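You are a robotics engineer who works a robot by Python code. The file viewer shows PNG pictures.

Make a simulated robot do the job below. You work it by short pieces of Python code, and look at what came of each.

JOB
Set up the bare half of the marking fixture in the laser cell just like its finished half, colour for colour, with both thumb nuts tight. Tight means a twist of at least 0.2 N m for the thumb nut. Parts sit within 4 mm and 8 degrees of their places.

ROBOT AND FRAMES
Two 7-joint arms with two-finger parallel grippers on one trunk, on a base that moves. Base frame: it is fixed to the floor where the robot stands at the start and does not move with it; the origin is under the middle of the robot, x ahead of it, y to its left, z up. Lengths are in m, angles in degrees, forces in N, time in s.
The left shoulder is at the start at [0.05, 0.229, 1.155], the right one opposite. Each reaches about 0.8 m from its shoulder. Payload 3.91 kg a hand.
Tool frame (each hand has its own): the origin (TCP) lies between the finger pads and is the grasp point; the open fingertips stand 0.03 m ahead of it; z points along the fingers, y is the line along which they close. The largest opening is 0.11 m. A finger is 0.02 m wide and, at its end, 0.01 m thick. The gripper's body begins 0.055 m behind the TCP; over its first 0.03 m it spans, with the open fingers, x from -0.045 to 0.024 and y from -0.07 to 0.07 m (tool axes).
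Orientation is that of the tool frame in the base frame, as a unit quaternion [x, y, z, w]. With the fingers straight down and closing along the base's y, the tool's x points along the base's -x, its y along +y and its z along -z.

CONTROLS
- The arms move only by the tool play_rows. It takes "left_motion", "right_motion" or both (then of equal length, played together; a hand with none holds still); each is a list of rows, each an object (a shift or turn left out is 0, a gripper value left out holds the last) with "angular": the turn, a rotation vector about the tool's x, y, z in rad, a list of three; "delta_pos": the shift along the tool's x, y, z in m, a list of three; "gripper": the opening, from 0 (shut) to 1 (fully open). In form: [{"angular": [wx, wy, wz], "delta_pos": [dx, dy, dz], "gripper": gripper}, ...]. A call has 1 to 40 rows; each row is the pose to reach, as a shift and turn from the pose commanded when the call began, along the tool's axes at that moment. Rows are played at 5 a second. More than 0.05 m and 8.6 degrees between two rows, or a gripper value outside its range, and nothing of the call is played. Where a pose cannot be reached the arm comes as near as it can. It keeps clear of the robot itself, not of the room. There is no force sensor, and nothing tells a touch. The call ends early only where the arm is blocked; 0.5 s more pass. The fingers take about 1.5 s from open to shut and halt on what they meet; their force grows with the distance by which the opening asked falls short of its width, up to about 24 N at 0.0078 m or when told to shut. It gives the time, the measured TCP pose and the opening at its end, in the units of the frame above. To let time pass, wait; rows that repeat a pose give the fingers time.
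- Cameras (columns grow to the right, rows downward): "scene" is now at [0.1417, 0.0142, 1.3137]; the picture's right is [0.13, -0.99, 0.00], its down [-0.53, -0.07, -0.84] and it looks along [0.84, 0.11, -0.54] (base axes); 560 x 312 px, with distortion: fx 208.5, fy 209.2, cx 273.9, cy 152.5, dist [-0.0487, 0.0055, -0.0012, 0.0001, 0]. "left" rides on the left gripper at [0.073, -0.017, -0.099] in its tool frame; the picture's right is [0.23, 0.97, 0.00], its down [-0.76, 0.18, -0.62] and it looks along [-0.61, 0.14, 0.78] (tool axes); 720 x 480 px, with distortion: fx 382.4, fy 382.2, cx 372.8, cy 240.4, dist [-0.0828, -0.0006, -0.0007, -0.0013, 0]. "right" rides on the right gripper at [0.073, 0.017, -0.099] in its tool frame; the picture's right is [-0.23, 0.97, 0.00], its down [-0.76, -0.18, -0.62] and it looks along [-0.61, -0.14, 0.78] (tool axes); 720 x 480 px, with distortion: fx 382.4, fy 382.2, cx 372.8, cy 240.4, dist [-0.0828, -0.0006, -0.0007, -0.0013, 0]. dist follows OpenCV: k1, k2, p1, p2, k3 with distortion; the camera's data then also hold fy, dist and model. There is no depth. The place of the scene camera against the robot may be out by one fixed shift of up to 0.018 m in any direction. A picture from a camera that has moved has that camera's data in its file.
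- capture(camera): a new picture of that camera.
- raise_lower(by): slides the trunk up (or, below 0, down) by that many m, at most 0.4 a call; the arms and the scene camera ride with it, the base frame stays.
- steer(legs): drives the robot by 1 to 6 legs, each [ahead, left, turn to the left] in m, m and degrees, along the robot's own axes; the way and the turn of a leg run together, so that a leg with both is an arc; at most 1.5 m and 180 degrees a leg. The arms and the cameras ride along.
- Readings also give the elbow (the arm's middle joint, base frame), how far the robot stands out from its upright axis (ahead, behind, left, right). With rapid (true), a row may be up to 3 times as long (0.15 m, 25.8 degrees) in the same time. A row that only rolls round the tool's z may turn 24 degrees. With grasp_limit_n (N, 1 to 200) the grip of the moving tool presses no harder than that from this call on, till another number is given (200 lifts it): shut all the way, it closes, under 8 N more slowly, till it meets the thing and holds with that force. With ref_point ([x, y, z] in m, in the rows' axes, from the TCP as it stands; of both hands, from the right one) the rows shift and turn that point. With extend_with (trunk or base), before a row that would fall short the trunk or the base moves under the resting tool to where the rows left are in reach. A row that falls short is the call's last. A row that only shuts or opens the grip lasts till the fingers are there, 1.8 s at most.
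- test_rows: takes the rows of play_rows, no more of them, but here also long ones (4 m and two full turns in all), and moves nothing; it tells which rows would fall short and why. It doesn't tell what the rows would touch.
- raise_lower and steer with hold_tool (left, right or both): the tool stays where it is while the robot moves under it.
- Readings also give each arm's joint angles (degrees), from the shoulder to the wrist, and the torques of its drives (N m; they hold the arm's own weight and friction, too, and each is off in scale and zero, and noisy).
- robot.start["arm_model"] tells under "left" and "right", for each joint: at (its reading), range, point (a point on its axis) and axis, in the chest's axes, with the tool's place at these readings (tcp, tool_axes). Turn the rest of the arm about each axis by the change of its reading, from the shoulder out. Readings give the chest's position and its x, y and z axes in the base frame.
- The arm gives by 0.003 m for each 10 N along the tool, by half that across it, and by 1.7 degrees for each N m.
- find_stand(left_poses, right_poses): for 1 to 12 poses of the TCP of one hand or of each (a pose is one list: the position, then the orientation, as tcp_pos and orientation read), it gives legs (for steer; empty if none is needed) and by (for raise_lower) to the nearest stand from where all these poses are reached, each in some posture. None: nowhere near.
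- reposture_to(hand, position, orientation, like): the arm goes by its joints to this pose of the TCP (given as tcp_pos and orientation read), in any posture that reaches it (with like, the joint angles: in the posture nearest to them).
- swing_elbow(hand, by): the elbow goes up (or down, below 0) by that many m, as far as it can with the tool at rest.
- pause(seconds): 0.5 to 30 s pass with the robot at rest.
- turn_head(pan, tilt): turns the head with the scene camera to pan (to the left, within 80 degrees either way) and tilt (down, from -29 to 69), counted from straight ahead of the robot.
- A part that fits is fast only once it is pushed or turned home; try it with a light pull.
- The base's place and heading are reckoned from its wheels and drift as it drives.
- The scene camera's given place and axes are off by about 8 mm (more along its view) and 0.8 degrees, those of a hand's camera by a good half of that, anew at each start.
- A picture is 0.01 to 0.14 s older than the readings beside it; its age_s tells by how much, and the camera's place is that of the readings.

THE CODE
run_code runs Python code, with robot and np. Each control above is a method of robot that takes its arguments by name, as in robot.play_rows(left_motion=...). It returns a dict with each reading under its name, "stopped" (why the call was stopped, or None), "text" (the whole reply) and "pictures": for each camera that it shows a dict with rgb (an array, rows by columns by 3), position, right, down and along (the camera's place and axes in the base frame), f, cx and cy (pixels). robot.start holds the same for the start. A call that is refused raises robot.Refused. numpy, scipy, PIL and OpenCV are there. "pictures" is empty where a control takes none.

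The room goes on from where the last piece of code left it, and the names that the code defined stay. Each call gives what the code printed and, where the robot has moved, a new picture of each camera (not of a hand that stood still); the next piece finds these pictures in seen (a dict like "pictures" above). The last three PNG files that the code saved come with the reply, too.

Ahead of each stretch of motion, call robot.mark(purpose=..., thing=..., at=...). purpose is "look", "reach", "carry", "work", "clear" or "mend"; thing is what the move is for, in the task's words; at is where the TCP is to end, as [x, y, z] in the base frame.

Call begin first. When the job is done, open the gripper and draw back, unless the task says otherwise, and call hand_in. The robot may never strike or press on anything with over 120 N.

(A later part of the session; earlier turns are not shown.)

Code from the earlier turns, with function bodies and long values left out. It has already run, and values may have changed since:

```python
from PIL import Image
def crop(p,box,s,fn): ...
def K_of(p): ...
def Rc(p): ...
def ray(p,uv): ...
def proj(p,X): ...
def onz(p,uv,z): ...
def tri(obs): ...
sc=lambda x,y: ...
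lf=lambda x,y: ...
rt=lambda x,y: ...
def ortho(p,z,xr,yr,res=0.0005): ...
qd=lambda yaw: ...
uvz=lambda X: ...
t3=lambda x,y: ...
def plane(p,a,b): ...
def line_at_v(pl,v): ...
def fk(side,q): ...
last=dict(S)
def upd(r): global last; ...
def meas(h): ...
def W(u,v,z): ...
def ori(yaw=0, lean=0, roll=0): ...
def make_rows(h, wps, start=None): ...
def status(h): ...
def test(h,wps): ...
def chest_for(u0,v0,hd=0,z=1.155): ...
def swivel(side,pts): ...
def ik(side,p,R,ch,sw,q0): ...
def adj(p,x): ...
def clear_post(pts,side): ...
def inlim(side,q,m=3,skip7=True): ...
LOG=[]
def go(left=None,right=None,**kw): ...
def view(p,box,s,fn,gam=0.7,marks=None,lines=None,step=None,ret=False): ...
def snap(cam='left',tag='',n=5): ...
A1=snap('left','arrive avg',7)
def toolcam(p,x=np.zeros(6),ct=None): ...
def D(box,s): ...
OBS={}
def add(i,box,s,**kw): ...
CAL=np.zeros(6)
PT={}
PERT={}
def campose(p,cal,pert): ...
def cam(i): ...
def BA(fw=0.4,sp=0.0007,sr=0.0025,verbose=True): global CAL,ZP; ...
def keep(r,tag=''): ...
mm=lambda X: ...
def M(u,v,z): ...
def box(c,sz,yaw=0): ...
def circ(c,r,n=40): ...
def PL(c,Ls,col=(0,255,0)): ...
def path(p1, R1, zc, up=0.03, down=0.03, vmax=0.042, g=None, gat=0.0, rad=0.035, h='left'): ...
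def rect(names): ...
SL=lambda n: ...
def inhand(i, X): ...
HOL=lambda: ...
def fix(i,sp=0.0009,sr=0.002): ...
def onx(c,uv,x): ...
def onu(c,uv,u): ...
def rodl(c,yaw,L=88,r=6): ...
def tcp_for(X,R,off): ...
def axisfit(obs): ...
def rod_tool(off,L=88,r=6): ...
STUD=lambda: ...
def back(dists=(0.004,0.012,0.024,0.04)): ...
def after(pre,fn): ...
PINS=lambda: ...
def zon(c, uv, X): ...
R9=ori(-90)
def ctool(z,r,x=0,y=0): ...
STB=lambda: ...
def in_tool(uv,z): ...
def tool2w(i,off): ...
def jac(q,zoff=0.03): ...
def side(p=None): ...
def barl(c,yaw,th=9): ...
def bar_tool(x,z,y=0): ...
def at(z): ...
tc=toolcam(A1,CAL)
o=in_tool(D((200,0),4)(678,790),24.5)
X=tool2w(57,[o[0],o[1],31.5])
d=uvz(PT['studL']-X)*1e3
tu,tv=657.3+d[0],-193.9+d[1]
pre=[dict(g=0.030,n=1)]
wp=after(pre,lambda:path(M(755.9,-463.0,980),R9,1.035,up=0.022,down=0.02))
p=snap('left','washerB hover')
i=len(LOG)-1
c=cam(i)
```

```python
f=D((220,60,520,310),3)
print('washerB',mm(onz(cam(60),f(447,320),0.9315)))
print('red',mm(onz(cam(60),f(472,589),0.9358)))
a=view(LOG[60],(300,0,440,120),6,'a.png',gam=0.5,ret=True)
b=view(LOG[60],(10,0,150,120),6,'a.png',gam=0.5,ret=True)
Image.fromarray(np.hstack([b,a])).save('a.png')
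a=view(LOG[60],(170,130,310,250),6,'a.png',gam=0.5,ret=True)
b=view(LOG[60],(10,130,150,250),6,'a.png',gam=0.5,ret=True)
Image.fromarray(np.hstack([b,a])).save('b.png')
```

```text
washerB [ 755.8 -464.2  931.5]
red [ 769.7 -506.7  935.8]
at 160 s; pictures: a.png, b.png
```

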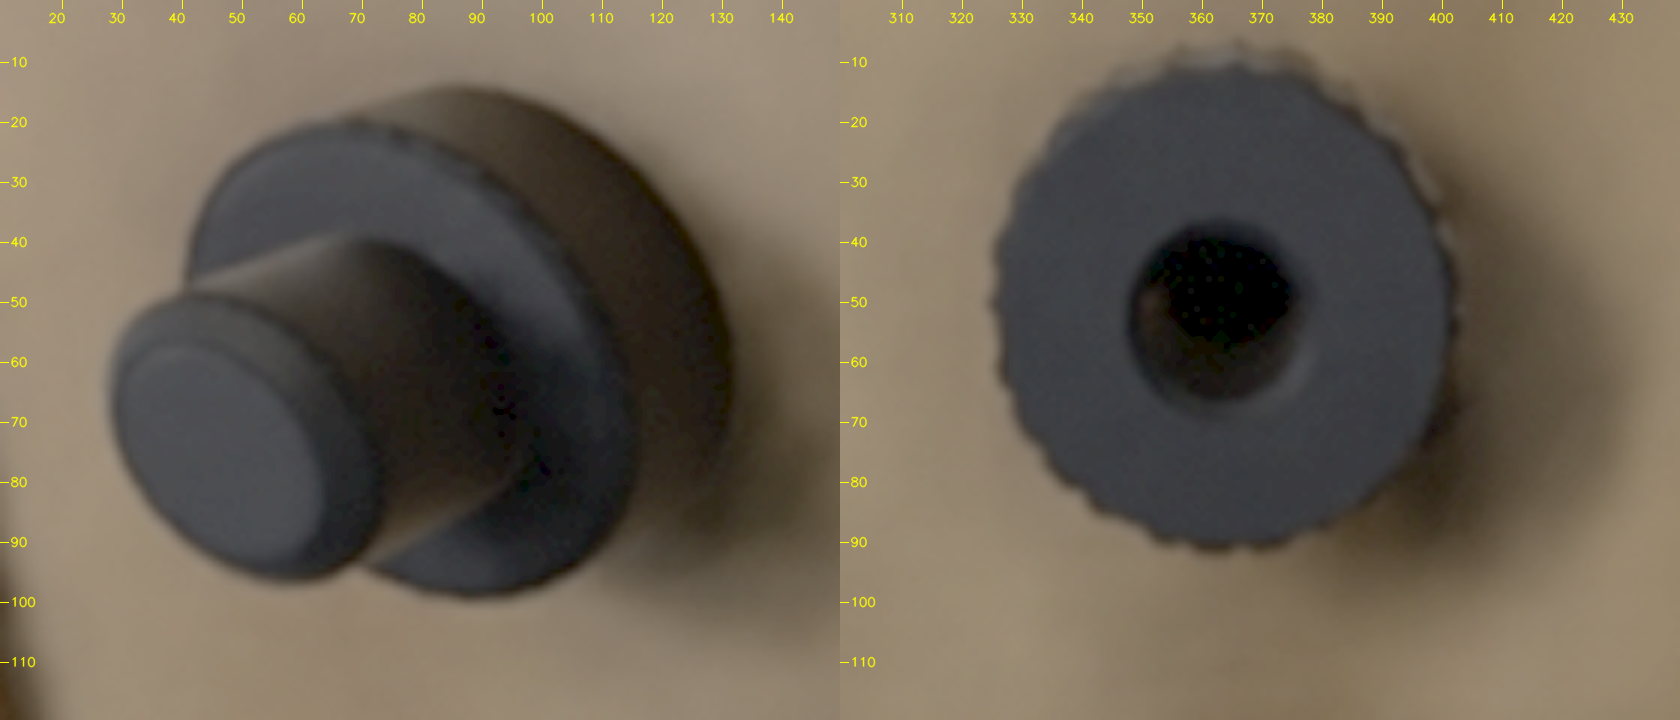

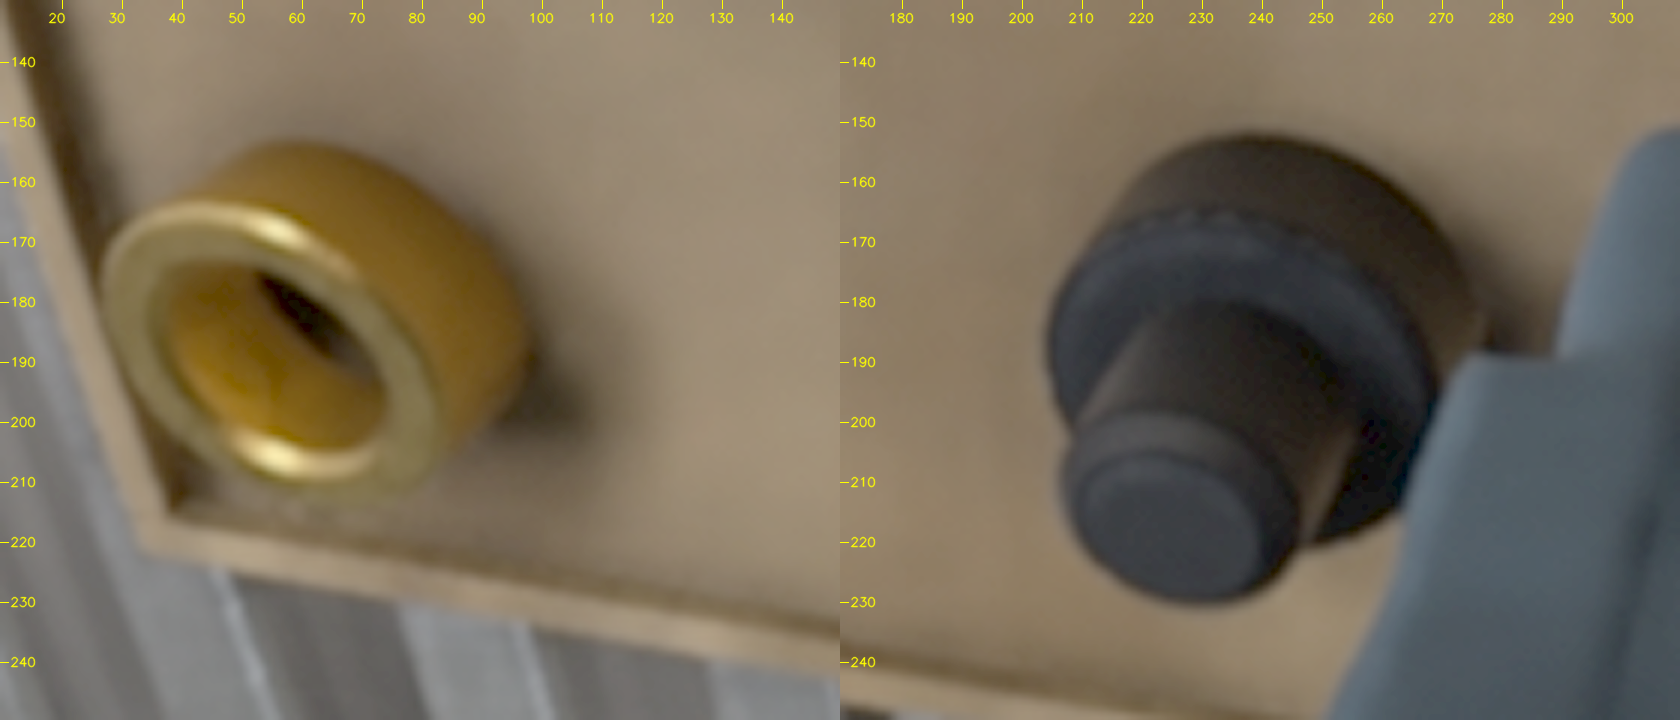

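```python
c=cam(60)
print('nutB',mm(onz(c,(363.5,52.5),0.9387)),'m1',mm(onz(c,(46.5,75.5),0.953)),'m2',mm(onz(c,(225.2,217.5),0.953)),'gold',mm(onz(c,(55.8,189),0.9358)))
print(len(OBS), list(OBS.keys())[-8:], list(PT.keys()))
r=go(left=[dict(p=M(755.8,-463.9,969),n=1),dict(p=M(755.8,-464.0,960),n=1),dict(p=M(755.8,-464.0,955.8),n=1),dict(g=0,n=1)],grasp_limit_n=14)
p=snap('left','washerB grip')
tc=toolcam(A1,CAL)
view(p,(290,120,450,260),6,'a.png',lines=PL(tc,[ctool(24.2,10),ctool(24.2,4.3)]))
```

```text
nutB [ 744.1 -420.6  938.7] m1 [ 646.2 -443.9  953. ] m2 [ 704.7 -487.   953. ] gold [ 624.1 -502.5  935.8]
36 [44, 46, 47, 48, 53, 55, 56, 57] ['pR', 'pL', 'hR', 'hM', 'hL', 's1nr', 's1fr', 's1fl', 's1nl', 's2fr', 's3fr', 's3fl', 's3nl', 'clF', 'cFR', 'cBR', 'st2', 'bh', 'goldtop', 'fp1', 'fp2', 'fp3', 'fnR', 'fnL', 'studR', 'p2top', 'nutB', 'spA', 'p1top', 'trBL', 's2nr', 's2fl', 's2nl', 's3nr', 'clB', 'bh2', 'studL', 'yR', 'vb1fl', 'vb1nl', 'vb2fl', 'vb2nl', 'vb1fr', 'vb1nr', 'vb1frb', 'vb1nrb', 'barR', 'scr', 'stopTfl', 'stopTfr', 'stopTnr', 'stopTnl', 'stopBnr', 'nutA', 'wA', 'wB', 'spB', 'm2top', 'red', 'gold', 'm1top', 'p3top', 'bpR', 'bpM', 'bpL']
left t 162.1 uvz [ 0.7568 -0.4639  0.9559] yaw/lean/roll [-89.8   0.1  -0.1] w 0.0191 meas-cmd mm [1.  0.1 0.1] 
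   elbow [ 0.5931 -0.2124  1.1228] q [81.8, 23.9, -77.7, 65.8, 79.5, -95.1, -29.1] tq [15.58, -0.04, 5.17, 0.57, -0.04, 0.15, 0.12] chest z 1.1599
pic 61 washerB grip
at 162 s; pictures: scene, left, a.png
```

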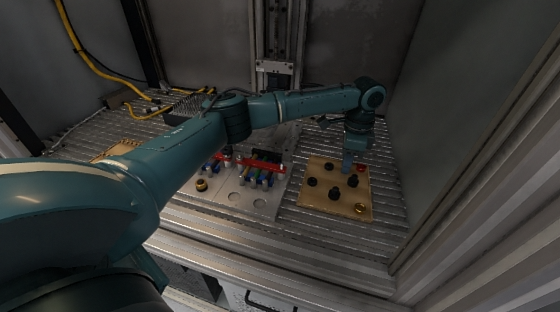

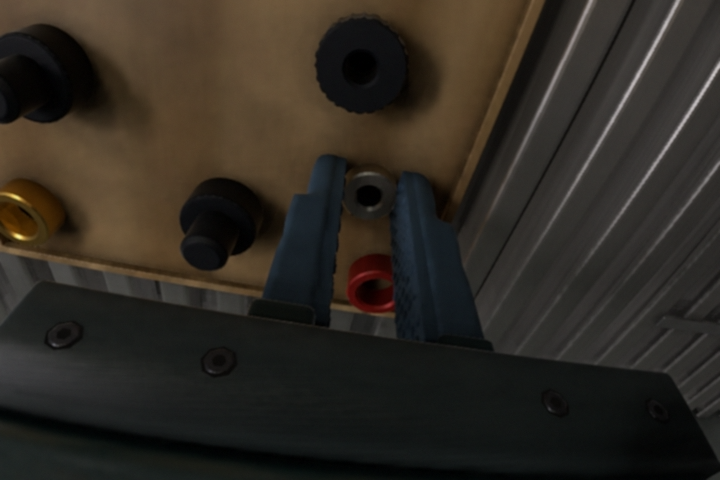

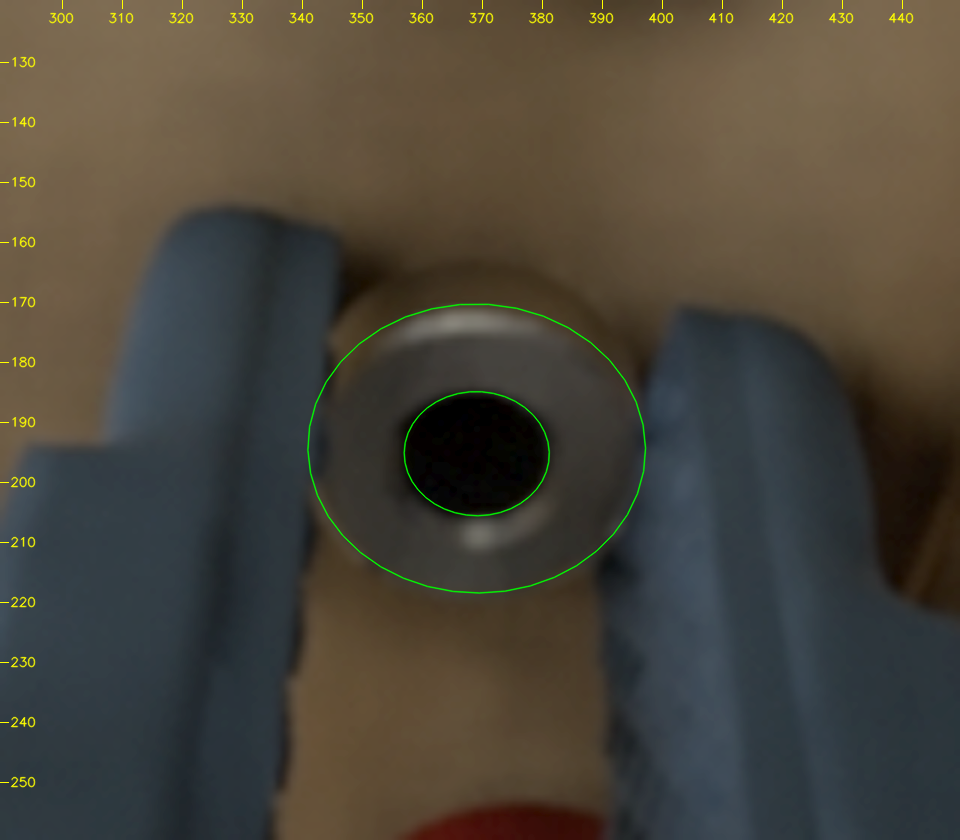

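```python
robot.mark(purpose='carry',thing='washer',at=M(658.3,-305.5,997.3).tolist())
r=go(left=path(M(658.3,-305.5,1018.5),R9,1.032,up=0.03,down=0.004))
print(side())
p=snap('left','washerB over stud');i=len(LOG)-1
c=cam(i)
view(p,(290,120,450,260),6,'a.png',lines=PL(tc,[ctool(24.2,10),ctool(24.2,4.3)])+PL(c,STUD(),(255,0,255)))
view(p,(120,0,560,330),3,'b.png',lines=PL(c,STUD()+PINS()+[circ(PT['pL'],15),circ(PT['pR'],15)],(255,0,255)))
```

```text
left t 164.5 uvz [ 0.6606 -0.3071  1.0186] yaw/lean/roll [-89.8  -0.1  -0.1] w 0.0191 meas-cmd mm [ 2.3 -1.6  0.1] 
   elbow [ 0.5425 -0.0388  1.1419] q [82.5, 58.1, -71.4, 108.5, 90.0, -102.9, -20.0] tq [11.11, 0.01, 6.01, -0.7, -0.03, 0.17, 0.13] chest z 1.1601
[-0.4  0.2]
pic 62 washerB over stud
at 165 s; pictures: scene, left, a.png, b.png
```

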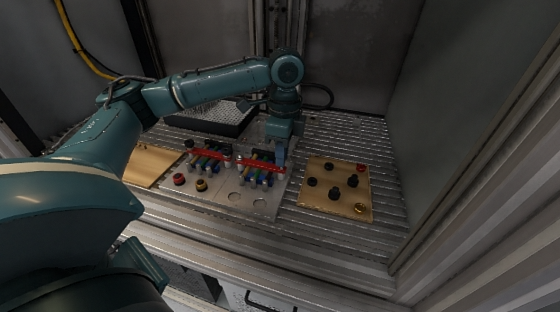

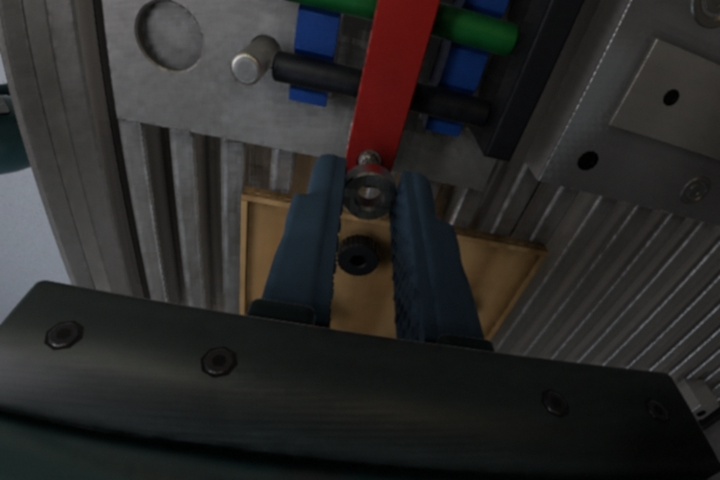

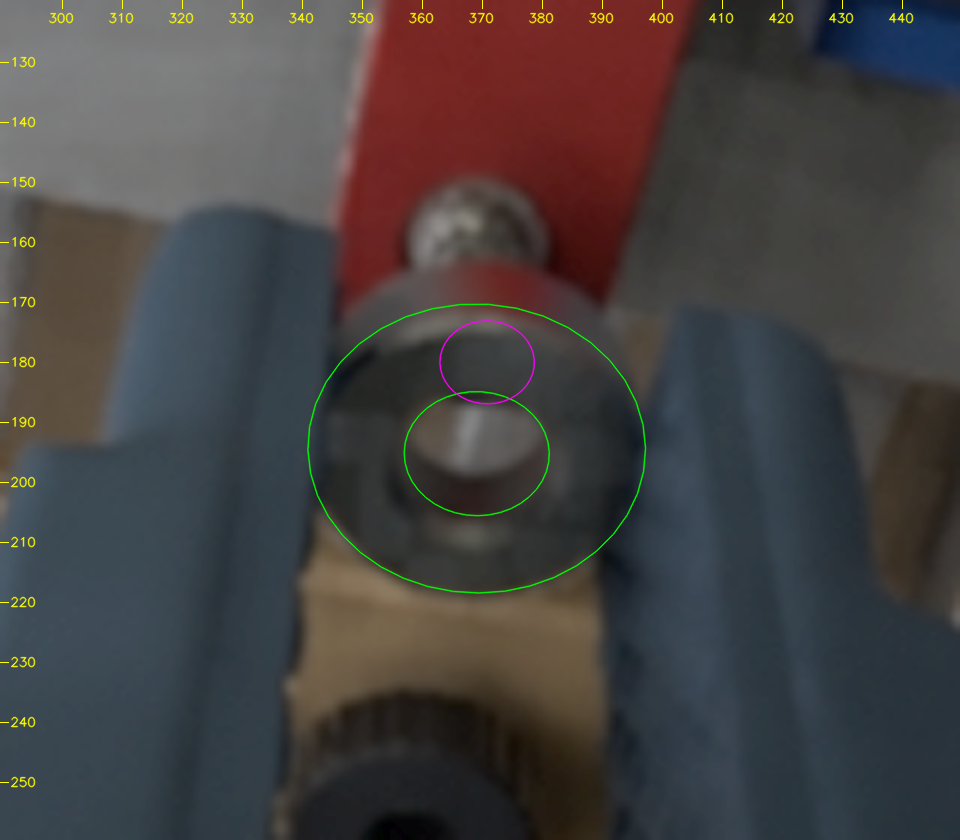

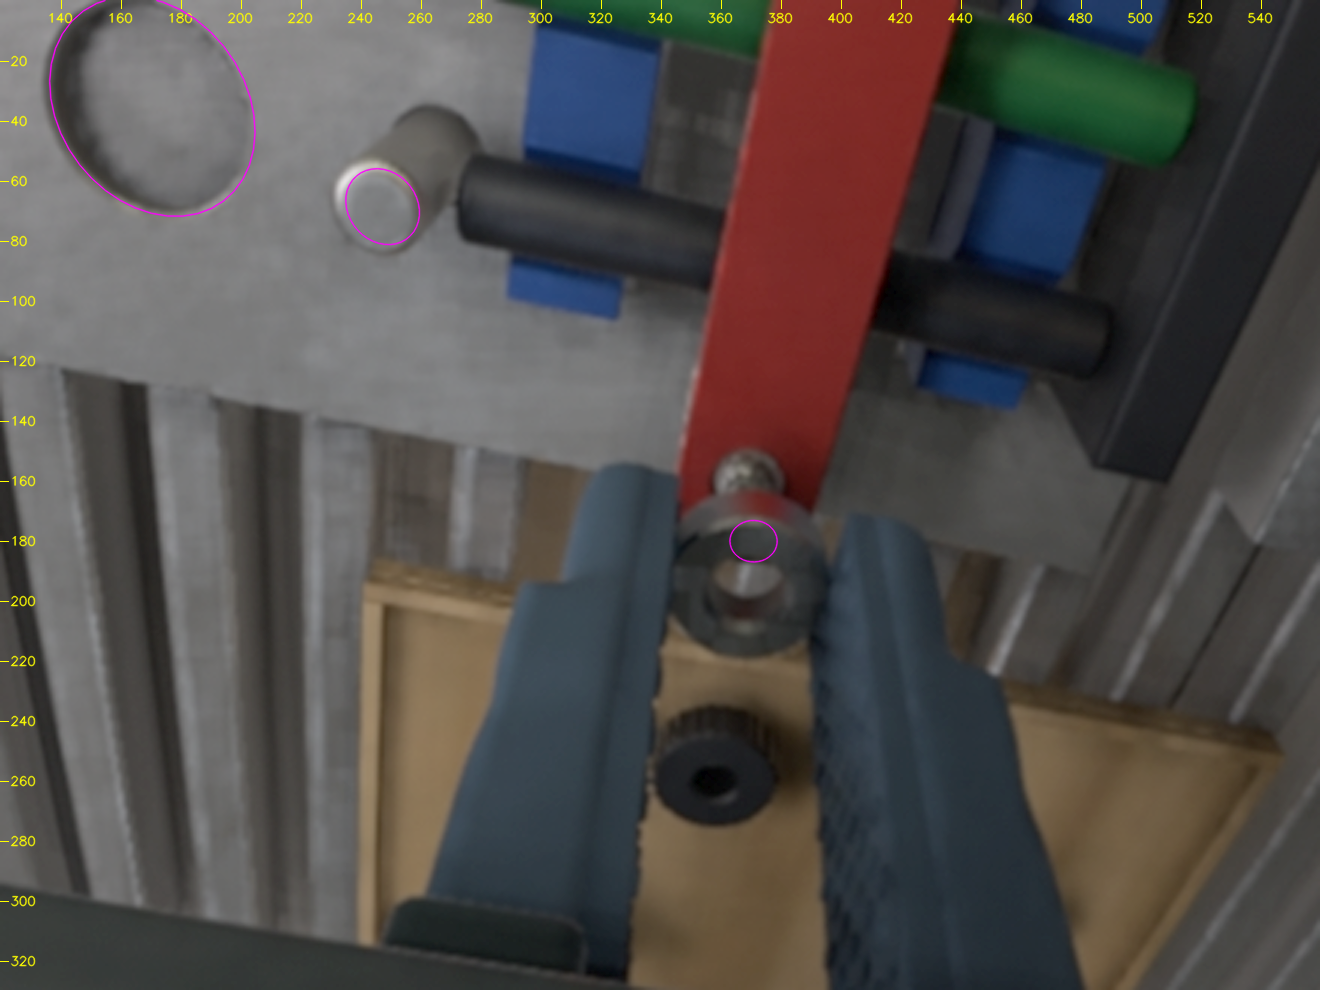

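```python
add(62,(120,0,560,330),3,pR=(151,106),bpR=(378,209))
fix(62)
c=cam(62)
print('stud foot in tool',in_tool((369.3,159.7),52.5),'washer',in_tool((369.2,195.6),24.2))
print('tcp',mm(tool2w(62,[0,0,0])),'stud foot',mm(onz(c,(369.3,159.7),0.966)),'stud',mm(PT['studR']))
foot=PT['studR'].copy();foot[2]=0.966
view(LOG[62],(330,130,410,210),10,'a.png',lines=PL(c,[circ(foot,4),circ(foot,4.8)],(255,0,255))+PL(tc,[ctool(52.5,4.8)]))
```

```text
fix 62 [0.4 0.2 0. ] [-0.05  0.04  0.06] {'pR': [-0.5, 1.2], 'bpR': [0.5, -0.8]}
stud foot in tool [-0.17 -0.11 52.5 ] washer [-0.1   0.11 24.2 ]
tcp [ 658.7 -305.3 1018.5] stud foot [ 658.6 -305.6  966. ] stud [ 658.9 -305.9  982.4]
at 165 s; pictures: a.png
```

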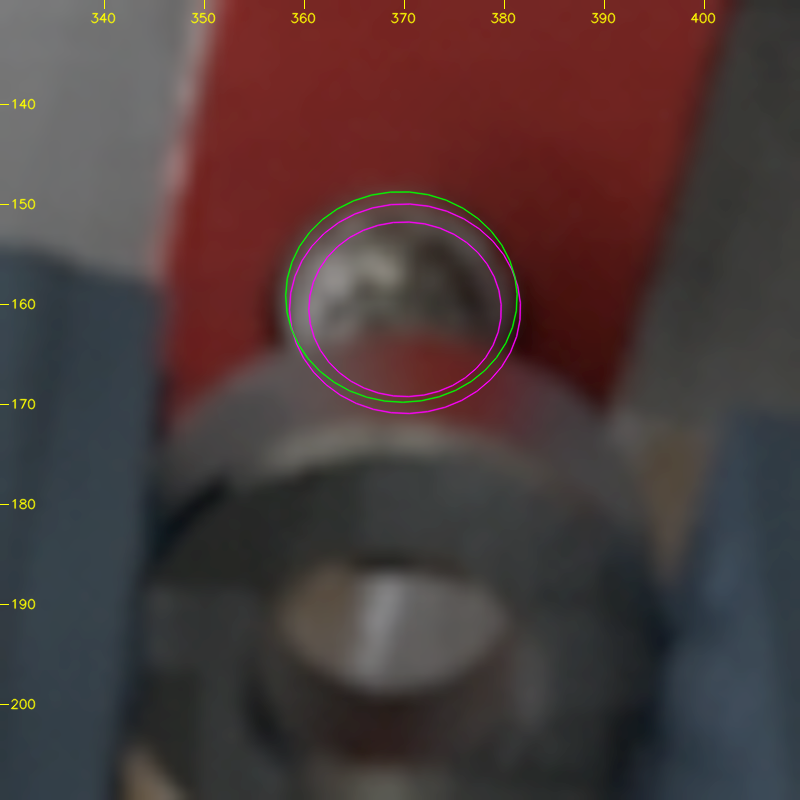

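```python
r=go(left=[dict(p=M(658.3,-305.7,1014.5),n=1),dict(p=M(658.3,-305.7,1010.5),n=1),dict(p=M(658.3,-305.7,1007),n=1)])
print(side())
p=snap('left','washerB started');i=len(LOG)-1
c=cam(i)
view(p,(290,120,450,260),6,'a.png',lines=PL(tc,[ctool(24.2,10),ctool(24.2,4.3)])+PL(c,STUD(),(255,0,255)))
```

```text
left t 165.5 uvz [ 0.6599 -0.3073  1.0073] yaw/lean/roll [-89.8   0.1  -0.1] w 0.0191 meas-cmd mm [ 1.6 -1.6  0.3] 
   elbow [ 0.5361 -0.0356  1.1386] q [81.1, 58.4, -71.9, 108.9, 88.9, -101.4, -20.1] tq [11.37, 1.0, 6.07, 0.15, 0.01, 0.04, 0.12] chest z 1.1601
[ 0.  -0.3]
pic 63 washerB started
at 166 s; pictures: scene, left, a.png
```

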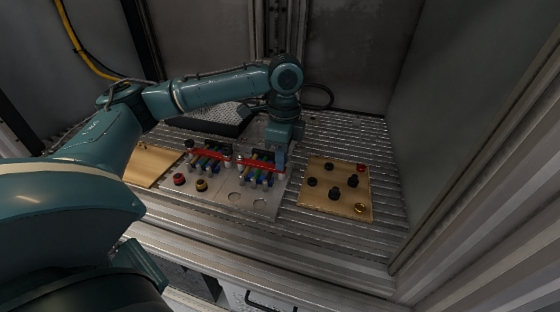

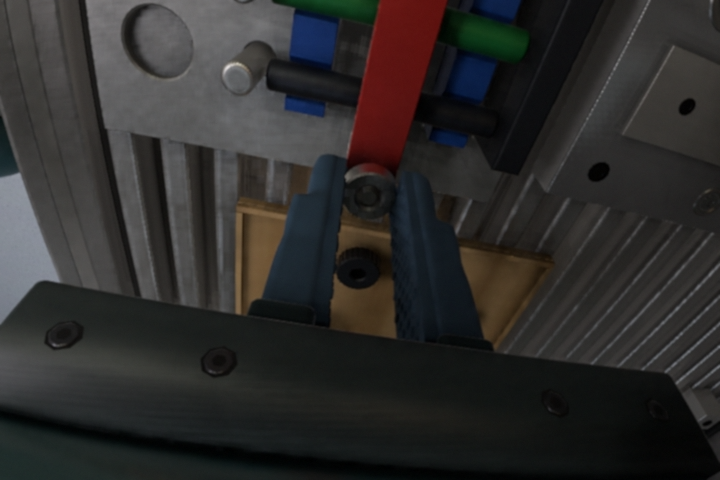

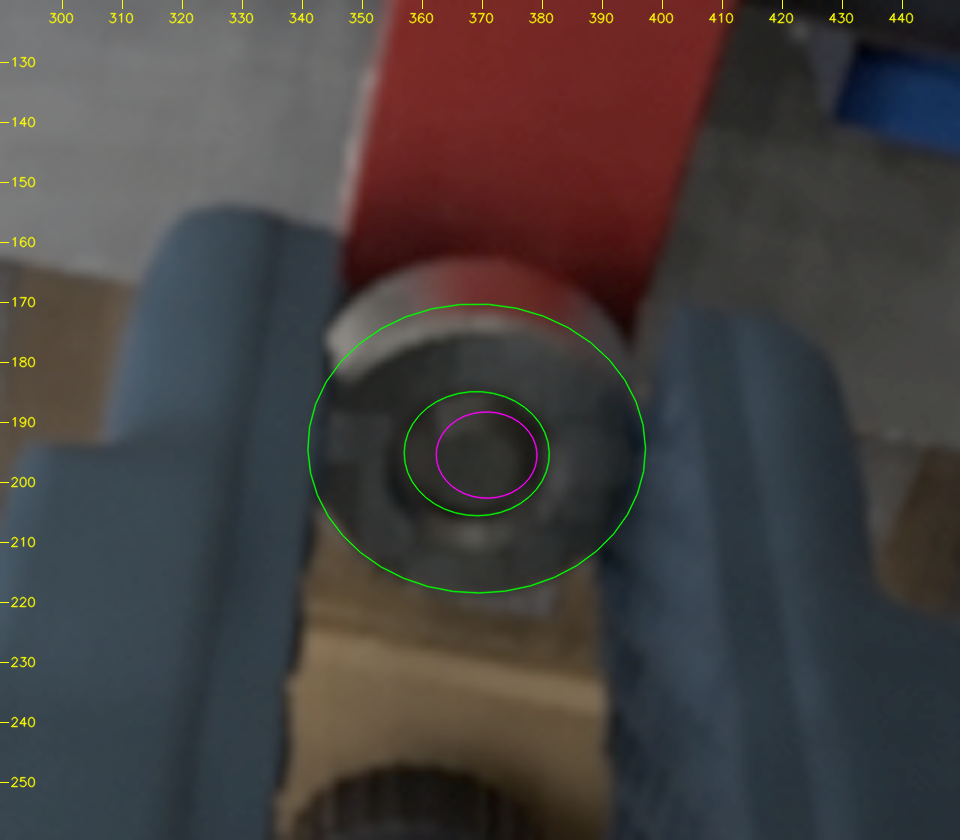

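```python
r=go(left=[dict(p=M(658.3,-305.7,1002.5),n=1),dict(p=M(658.3,-305.7,999),n=1),dict(p=M(658.3,-305.7,997.3),n=1)])
print(side(), last["left joints allow a turn about the tool's z of"])
p=snap('left','washerB down');i=len(LOG)-1
c=cam(i)
view(p,(290,140,450,310),6,'a.png',gam=0.55,lines=PL(c,[circ(M(670.4,-384.1,939),12.5)],(255,0,255)))
view(p,(100,0,600,340),2.5,'b.png',lines=PL(c,PINS()+[circ(PT['pL'],15),circ(PT['pR'],15)],(255,0,255)))
```

```text
left t 166.3 uvz [ 0.6588 -0.3059  0.9996] yaw/lean/roll [-89.8  -0.    0. ] w 0.0191 meas-cmd mm [ 0.5 -0.2  2.3] 
   elbow [ 0.5374 -0.0371  1.135 ] q [80.1, 58.5, -72.3, 109.1, 88.0, -100.4, -20.2] tq [10.47, 0.93, 5.67, -0.3, -0.05, 0.17, 0.11] chest z 1.1602
[-0.4  0.1] [150.0, -190.0]
pic 64 washerB down
at 166 s; pictures: scene, left, a.png, b.png
```

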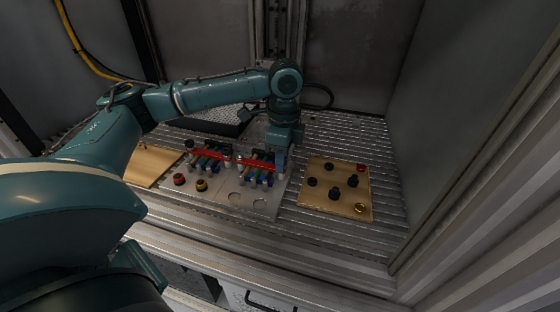

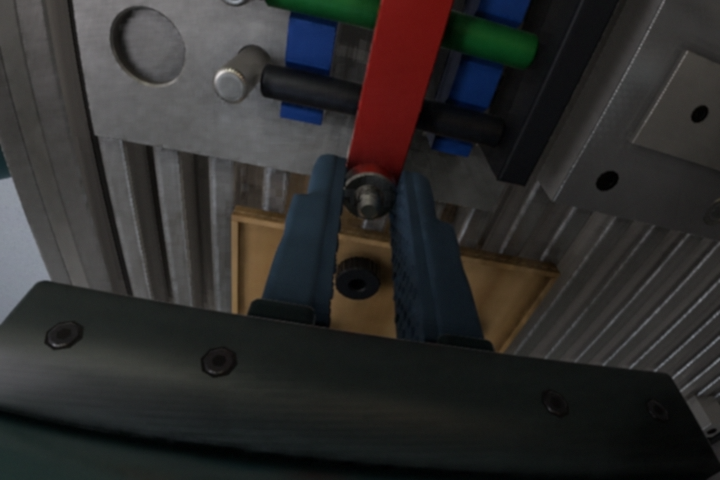

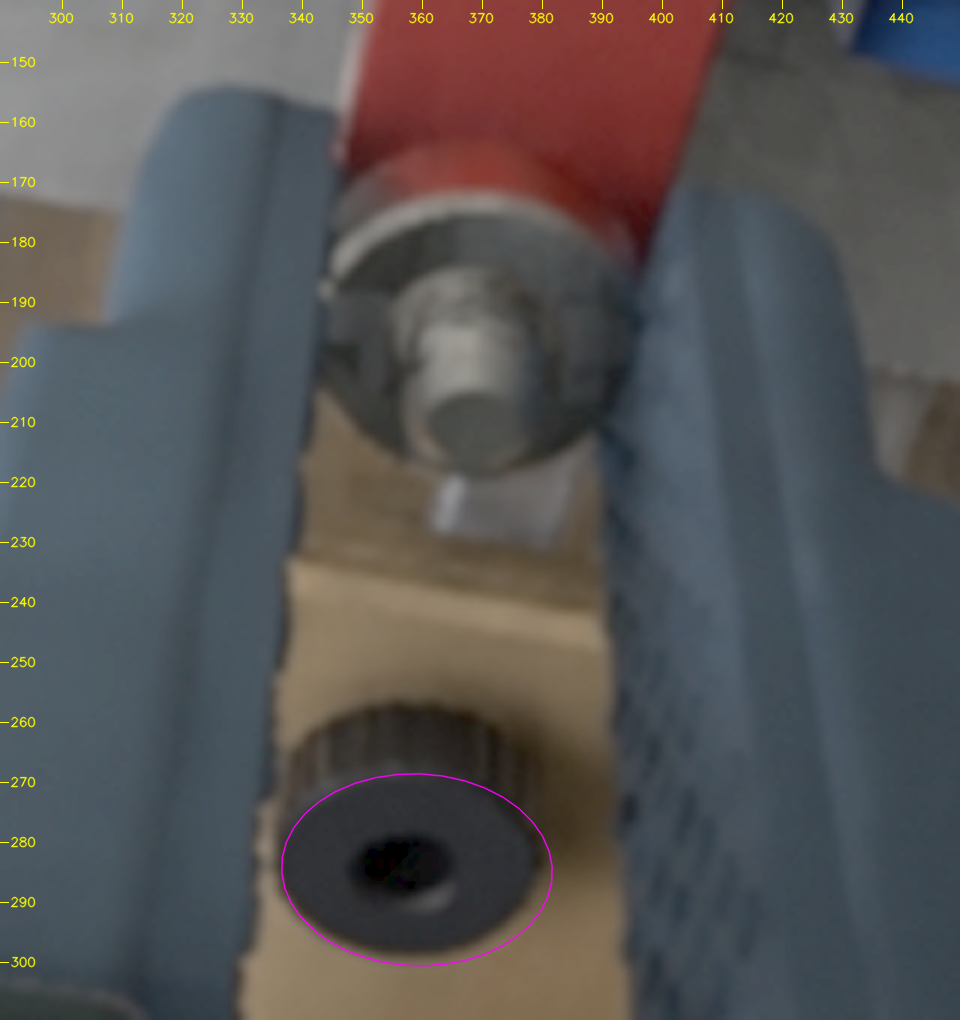

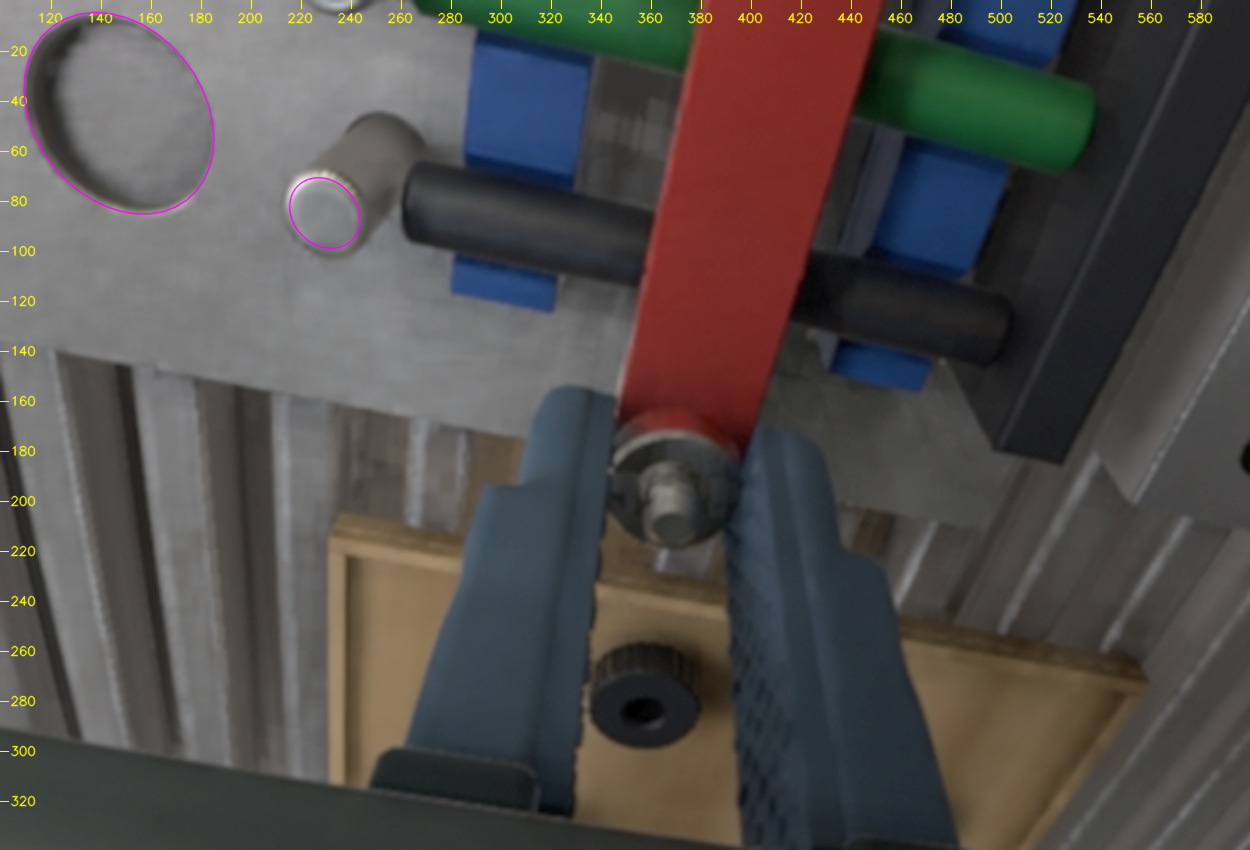

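```python
c=cam(64)
print('nutA',mm(onz(c,(357.3,283.9),0.939)),'rim inner top',mm(onz(c,(360,243),0.928)),mm(onz(c,(360,237),0.928)))
print('stud tip',mm(onz(c,(368.8,211.5),0.982)), in_tool((368.8,211.5),16))
def roll_rows(deg,dz=0,step=23.5,g=None):
    # turn about the tool's z (positive = clockwise from above), advancing dz mm along it; eased start and end
    n=int(np.ceil(abs(deg)/step))+1
    w=np.ones(n);w[0]=w[-1]=0.5
    s=np.cumsum(w)/w.sum()
    rows=[dict(angular=[0,0,float(np.radians(deg)*k)],delta_pos=[0,0,float(dz*k/1e3)]) for k in s]
    if g is not None:
        for x in rows:x['gripper']=g/0.11
    return rows
print(robot.test_rows(left_motion=[dict(delta_pos=[0,0,-0.02])]+[dict(delta_pos=[0,0,-0.02],angular=[0,0,np.radians(a)]) for a in(-60,-120,-180,-120,-60,0,60,120,145)])['text'])
```

```text
nutA [ 669.3 -383.4  939. ] rim inner top [ 666.2 -363.4  928. ] [ 665.3 -359.4  928. ]
stud tip [ 658.5 -306.6  982. ] [-1.36  0.34 16.  ]
every row is in reach
at 166 s; pictures: scene
```

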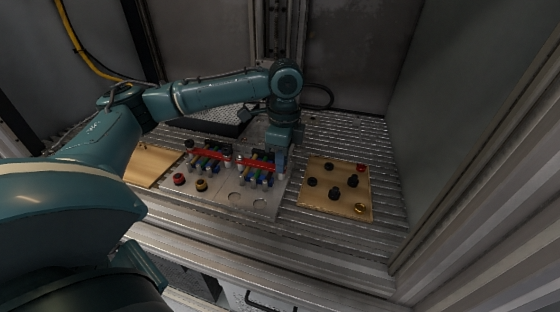

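```python
robot.mark(purpose='clear',thing='washer',at=M(658.3,-305.7,1020).tolist())
r=go(left=[dict(g=0.035,n=1)])
robot.mark(purpose='reach',thing='thumb nut',at=M(669.5,-383.6,960).tolist())
r=go(left=path(M(669.5,-383.6,982),ori(0),1.028,up=0.02,down=0.03))
p=snap('left','nutA hover');i=len(LOG)-1
c=cam(i)
view(p,(290,100,450,240),6,'a.png',gam=0.55,lines=PL(c,[circ(M(669.5,-383.6,939),12.2),circ(M(669.5,-383.6,939),4.6)],(255,0,255)))
```

```text
left t 166.9 uvz [ 0.6594 -0.3069  0.9986] yaw/lean/roll [-89.8  -0.1   0.1] w 0.0348 meas-cmd mm [ 1.1 -1.2  1.3] 
   elbow [ 0.538  -0.0356  1.1344] q [80.0, 58.5, -72.3, 109.1, 87.9, -100.3, -20.2] tq [11.04, 1.05, 6.26, -0.08, 0.03, 0.09, 0.11] chest z 1.1601
left t 170.5 uvz [ 0.672  -0.3849  0.983 ] yaw/lean/roll [-0.1 -0.2  0.1] w 0.0348 meas-cmd mm [ 2.5 -1.3  1. ] 
   elbow [ 0.5735 -0.1088  1.1253] q [81.8, 44.4, -76.0, 99.9, 85.8, -99.3, 74.4] tq [13.45, -0.01, 6.16, 0.47, 0.04, 0.13, 0.09] chest z 1.1549
pic 65 nutA hover
at 171 s; pictures: scene, left, a.png
```

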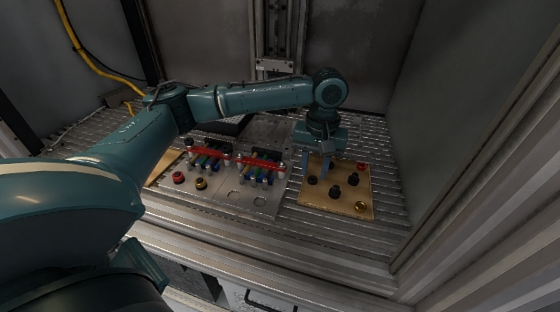

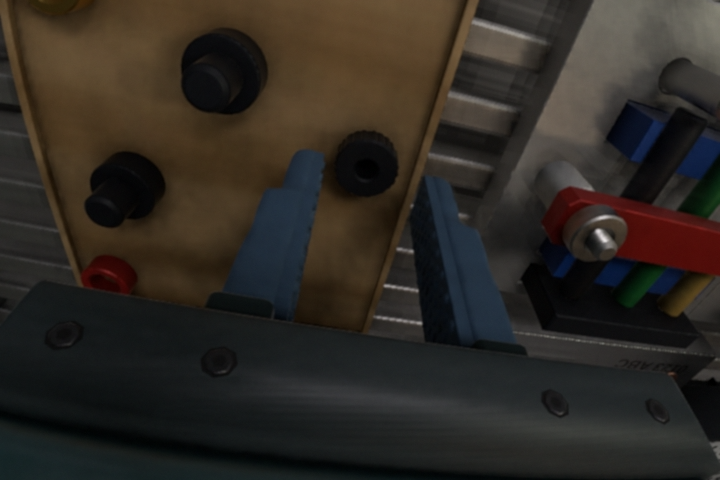

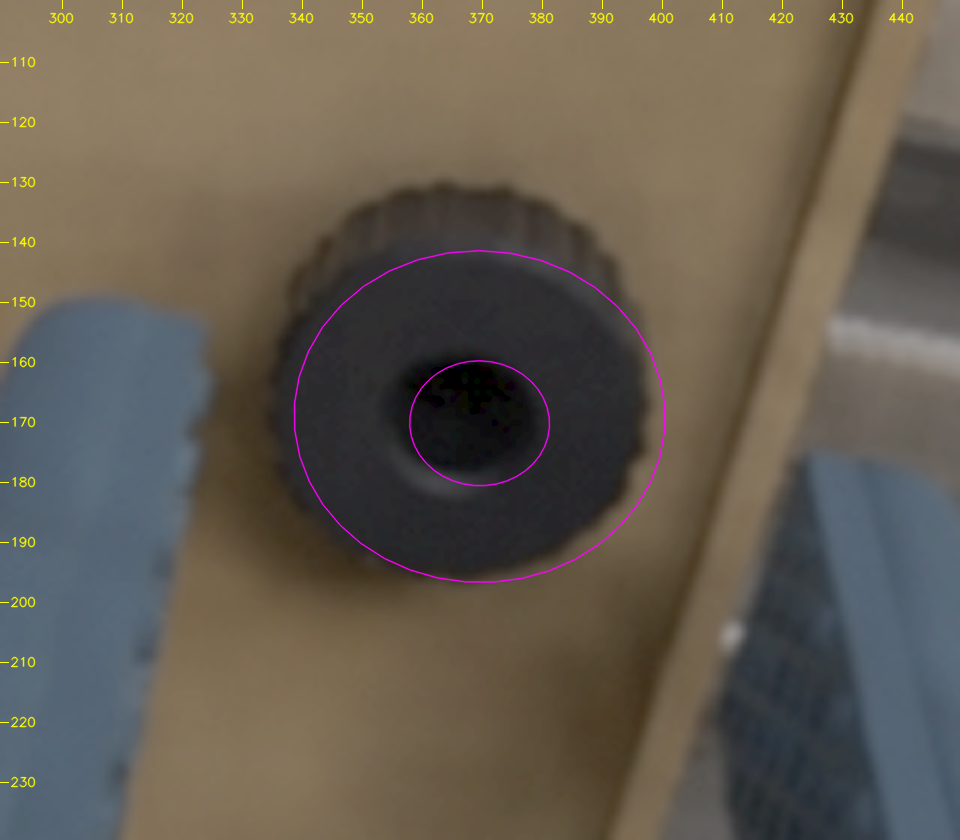

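```python
c=cam(65)
print('nutA',mm(onz(c,(366.3,168.8),0.939)))
view(LOG[65],(530,170,660,290),7,'a.png',gam=0.6,lines=PL(c,[circ(M(658.7,-305.7,983.3),3),circ(M(658.7,-305.7,973.3),10)],(255,0,255)))
view(LOG[65],(60,10,290,300),3.5,'b.png',gam=0.55)
```

```text
nutA [ 669.2 -384.9  939. ]
at 171 s; pictures: a.png, b.png
```

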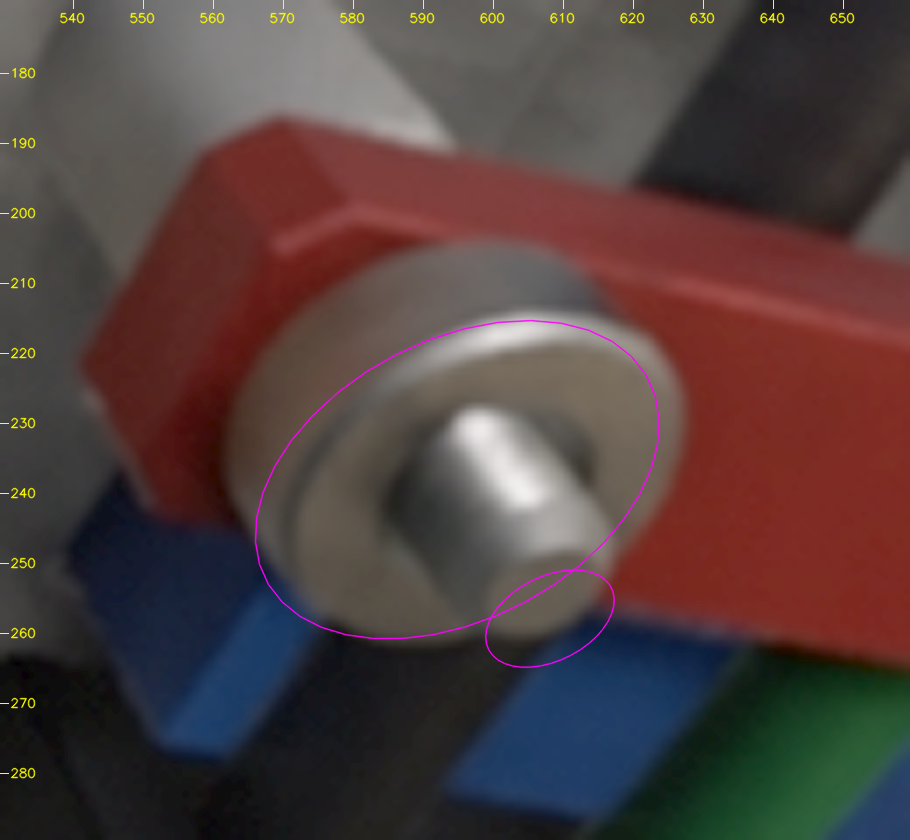

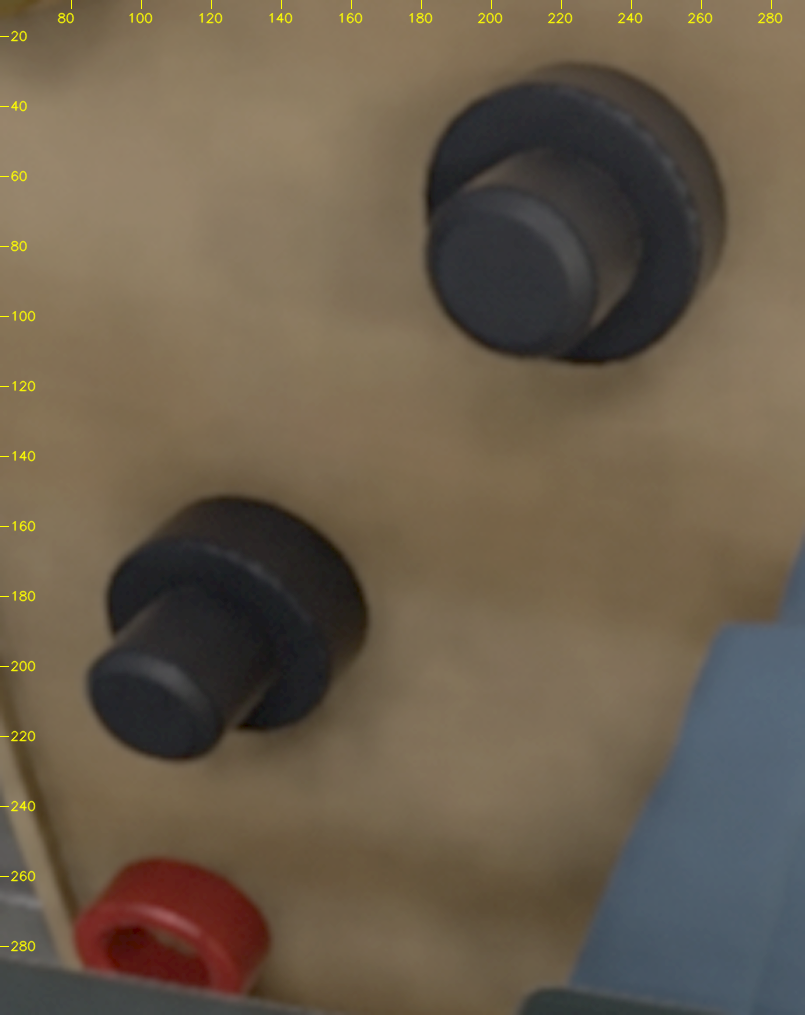

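```python
OBS.setdefault(60,{}).update(nutB=(363.5,52.5),m1top=(46.5,75.5),m2top=(225.2,217.5),gold=(55.8,189),red=D((220,60,520,310),3)(472,589))
OBS.setdefault(65,{}).update(nutA=(366.3,168.8),m1top=(203.3,89.8),m2top=(103.3,213.3),studR=(607.3,254.5))
OBS.setdefault(64,{}).update(nutA=(357.3,283.9),studR=(368.8,211.5))
add(64,(100,0,600,340),2.5,pR=(119,112),bpR=(325,215))
BA(verbose=False)
for k in 'nutA nutB m1top m2top gold red studR studL pL pR fnR'.split(): print(k,mm(PT[k]))
for i in(60,64,65): print(i,np.round(1e3*uvz(PERT[i][:3]),1),{k:np.round(proj(cam(i),PT[k])-OBS[i][k],1).tolist() for k in OBS[i]})
print(mm(onz(cam(65),(366.3,168.8),PT['nutA'][2])),in_tool((366.3,168.8),982-1e3*PT['nutA'][2]))
```

```text
CAL mm [-2.4683  1.8928  6.7712] deg [-0.0754  0.0763 -0.1624] sd [0.2346 0.1907 0.3714] [0.0797 0.0604 0.0558] plate [0.9336 0.0013 0.0002] 0.00043308302605626496
finger res [-0.3  0.4  0.9  1.3 -0.5 -0.5 -0.9  1.2 -0.4 -0.4  2.3  0.3 -1.5 -0.6  2.8  0.9 -1.6 -0.4  3.3  1.4]
6 rms 0.51 pert [ 0.3  0.3 -0.2] [-0.01  0.09 -0.1 ] {'cFR': [-1.5, 0.4], 'studR': [-0.3, 1.4]}
7 rms 0.46 pert [ 0.2 -0.8 -3.2] [0.18 0.03 0.17] {'vb1fl': [-0.1, -1.3], 'trBL': [1.2, -0.7]}
8 rms 0.35 pert [-0.8 -1.3  0. ] [-0.51  0.09 -0.03] {}
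9 rms 0.34 pert [ 0.4  0.4 -0.2] [ 0.03  0.02 -0.09] {}
10 rms 0.14 pert [-0.2  0.6  0.3] [ 0.03 -0.03  0.07] {}
12 rms 0.34 pert [ 0.6 -0.1 -0.5] [-0.1  -0.09 -0.07] {}
14 rms 0.27 pert [-0.3 -0.1  0.8] [-0.02  0.02  0.09] {}
15 rms 0.31 pert [ 1.1  0.3 -0.5] [-0.04 -0.04  0.14] {}
16 rms 0.59 pert [-0.3  0.6 -1. ] [-0.16 -0.11  0.03] {'s1fl': [-0.2, -1.5]}
18 rms 0.32 pert [-0.7 -1.4 -0. ] [ 0.1   0.01 -0.17] {}
19 rms 0.29 pert [-0.4 -1.3  0.8] [-0.01  0.02 -0.13] {}
20 rms 0.16 pert [-0.2 -1.2  0.1] [-0.02  0.   -0.01] {}
21 rms 0.46 pert [-0.3  0.  -0.2] [-0.02  0.03  0.02] {}
23 rms 0.36 pert [-0.7  0.4 -0.3] [0.1  0.04 0.07] {}
24 rms 0.24 pert [-0.7 -0.1 -1.3] [-0.01  0.12 -0.24] {}
26 rms 0.27 pert [0.9 0.3 0.4] [-0.08 -0.02  0.09] {}
27 rms 0.28 pert [ 0.7 -0.  -0.5] [ 0.08  0.   -0.14] {}
28 rms 0.1 pert [0.7 0.4 0.4] [-0.   -0.01  0.01] {}
29 rms 0.27 pert [-0.5 -0.6 -0.4] [0.02 0.04 0.07] {}
30 rms 0.45 pert [-0.6 -0.9 -0.8] [ 0.1   0.03 -0.25] {}
31 rms 0.29 pert [ 0.2 -0.3  0. ] [-0.03 -0.08  0.23] {}
34 rms 0.41 pert [-0.5 -0.4 -0.4] [-0.09  0.07  0.25] {}
35 rms 0.33 pert [-0.1  0.1  1.6] [-0.09 -0.01  0.12] {}
38 rms 0.52 pert [-0.1  0.6 -0.2] [0.16 0.06 0.02] {}
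39 rms 0.2 pert [0.3 0.2 0.3] [ 0.03 -0.07 -0.02] {}
41 rms 0.58 pert [ 0.2 -0.7 -0.1] [-0.08 -0.07 -0.06] {'st2': [-1.2, 0.8], 'spA': [0.4, -1.2]}
42 rms 0.5 pert [-0.4 -0.2 -0. ] [-0.02  0.16 -0.15] {}
43 rms 0.38 pert [-1.9  0.   1. ] [-0.02  0.05 -0.09] {}
44 rms 0.65 pert [1.  1.4 1.2] [ 0.22  0.06 -0.05] {'bpR': [0.3, 1.2], 'clF': [-0.5, -1.8]}
46 rms 0.86 pert [0.  0.1 0.9] [-0.04 -0.14  0.07] {'clB': [2.6, 0.1], 'pL': [-1.3, -0.4], 'bpL': [0.2, 1.6]}
47 rms 0.41 pert [ 0.   0.1 -0.7] [ 0.02 -0.02  0.1 ] {}
48 rms 0.4 pert [1.1 0.2 0.2] [ 0.11 -0.41  0.13] {}
53 rms 1.11 pert [-0.6 -0.5  0.7] [-0.2  -0.01 -0.2 ] {'cFR': [-5.0, -0.8]}
55 rms 0.38 pert [0.1 0.4 2.9] [-0.12 -0.12 -0.16] {}
56 rms 0.31 pert [-0.1  0.3 -0.6] [0.06 0.21 0.16] {}
57 rms 0.72 pert [ 0.3 -0.1  0.7] [0.08 0.17 0.16] {'clB': [-1.3, -0.3], 'pR': [0.6, -1.3], 'clF': [-2.4, -0.4]}
60 rms 0.53 pert [-0.7  1.1 -0.8] [-0.14 -0.18 -0.13] {}
62 rms 0.53 pert [ 0.4  0.1 -0. ] [-0.06  0.05  0.07] {}
64 rms 0.39 pert [0.2 0.4 0.4] [-0.15  0.02  0.32] {}
65 rms 0.61 pert [ 0.8  0.6 -0.3] [-0.06 -0.13 -0.39] {}
nutA [ 670.3 -384.3  939. ]
nutB [ 743.5 -419.3  938.8]
m1top [ 646.6 -441.7  952.8]
m2top [ 704.3 -484.7  953.2]
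gold [ 623.4 -501.5  934.8]
red [ 769.  -505.7  935.8]
studR [ 658.7 -306.   982.6]
studL [ 657.8 -194.3  982. ]
pL [ 563.7 -219.5  933.1]
pR [ 564.5 -283.1  933.4]
fnR [ 657.1 -156.2  989.9]
60 [-0.7  1.1 -0.8] {'nutB': [-0.3, 0.2], 'm1top': [0.2, -1.0], 'm2top': [-0.2, -0.7], 'gold': [0.2, 0.7], 'red': [0.1, 0.7]}
64 [0.2 0.4 0.4] {'nutA': [0.3, 0.4], 'studR': [0.2, -0.3], 'pR': [-0.1, 0.8], 'bpR': [-0.3, -0.5]}
65 [ 0.8  0.6 -0.3] {'nutA': [0.1, 0.9], 'm1top': [0.9, 0.1], 'm2top': [-1.1, -0.4], 'studR': [-0.1, -0.3]}
[ 669.9 -384.5  939. ] [ 0.29 -1.37 43.04]
at 171 s; pictures: none, as the robot has not moved
```

```python
tc=toolcam(A1,CAL)
r=go(left=[dict(p=M(669.3,-384.7,972),n=1),dict(p=M(669.3,-384.8,964),n=1),dict(p=M(669.3,-384.8,960),n=1),dict(g=0,n=1)],grasp_limit_n=200)
print(side())
p=snap('left','nutA grip');i=len(LOG)-1
view(p,(290,120,450,260),6,'a.png',gam=0.55,lines=PL(tc,[ctool(21,12.2),ctool(21,4.6)]))
```

```text
left t 171.9 uvz [ 0.6704 -0.3855  0.9601] yaw/lean/roll [-0.1 -0.2  0.1] w 0.0249 meas-cmd mm [ 1.1 -0.7  0.1] 
   elbow [ 0.575  -0.1062  1.1145] q [79.5, 44.3, -76.9, 100.1, 83.7, -97.1, 74.4] tq [13.43, 0.03, 6.35, 0.41, 0.07, 0.05, 0.1] chest z 1.1549
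[ 0.2 -0.2]
pic 66 nutA grip
at 172 s; pictures: scene, left, a.png
```

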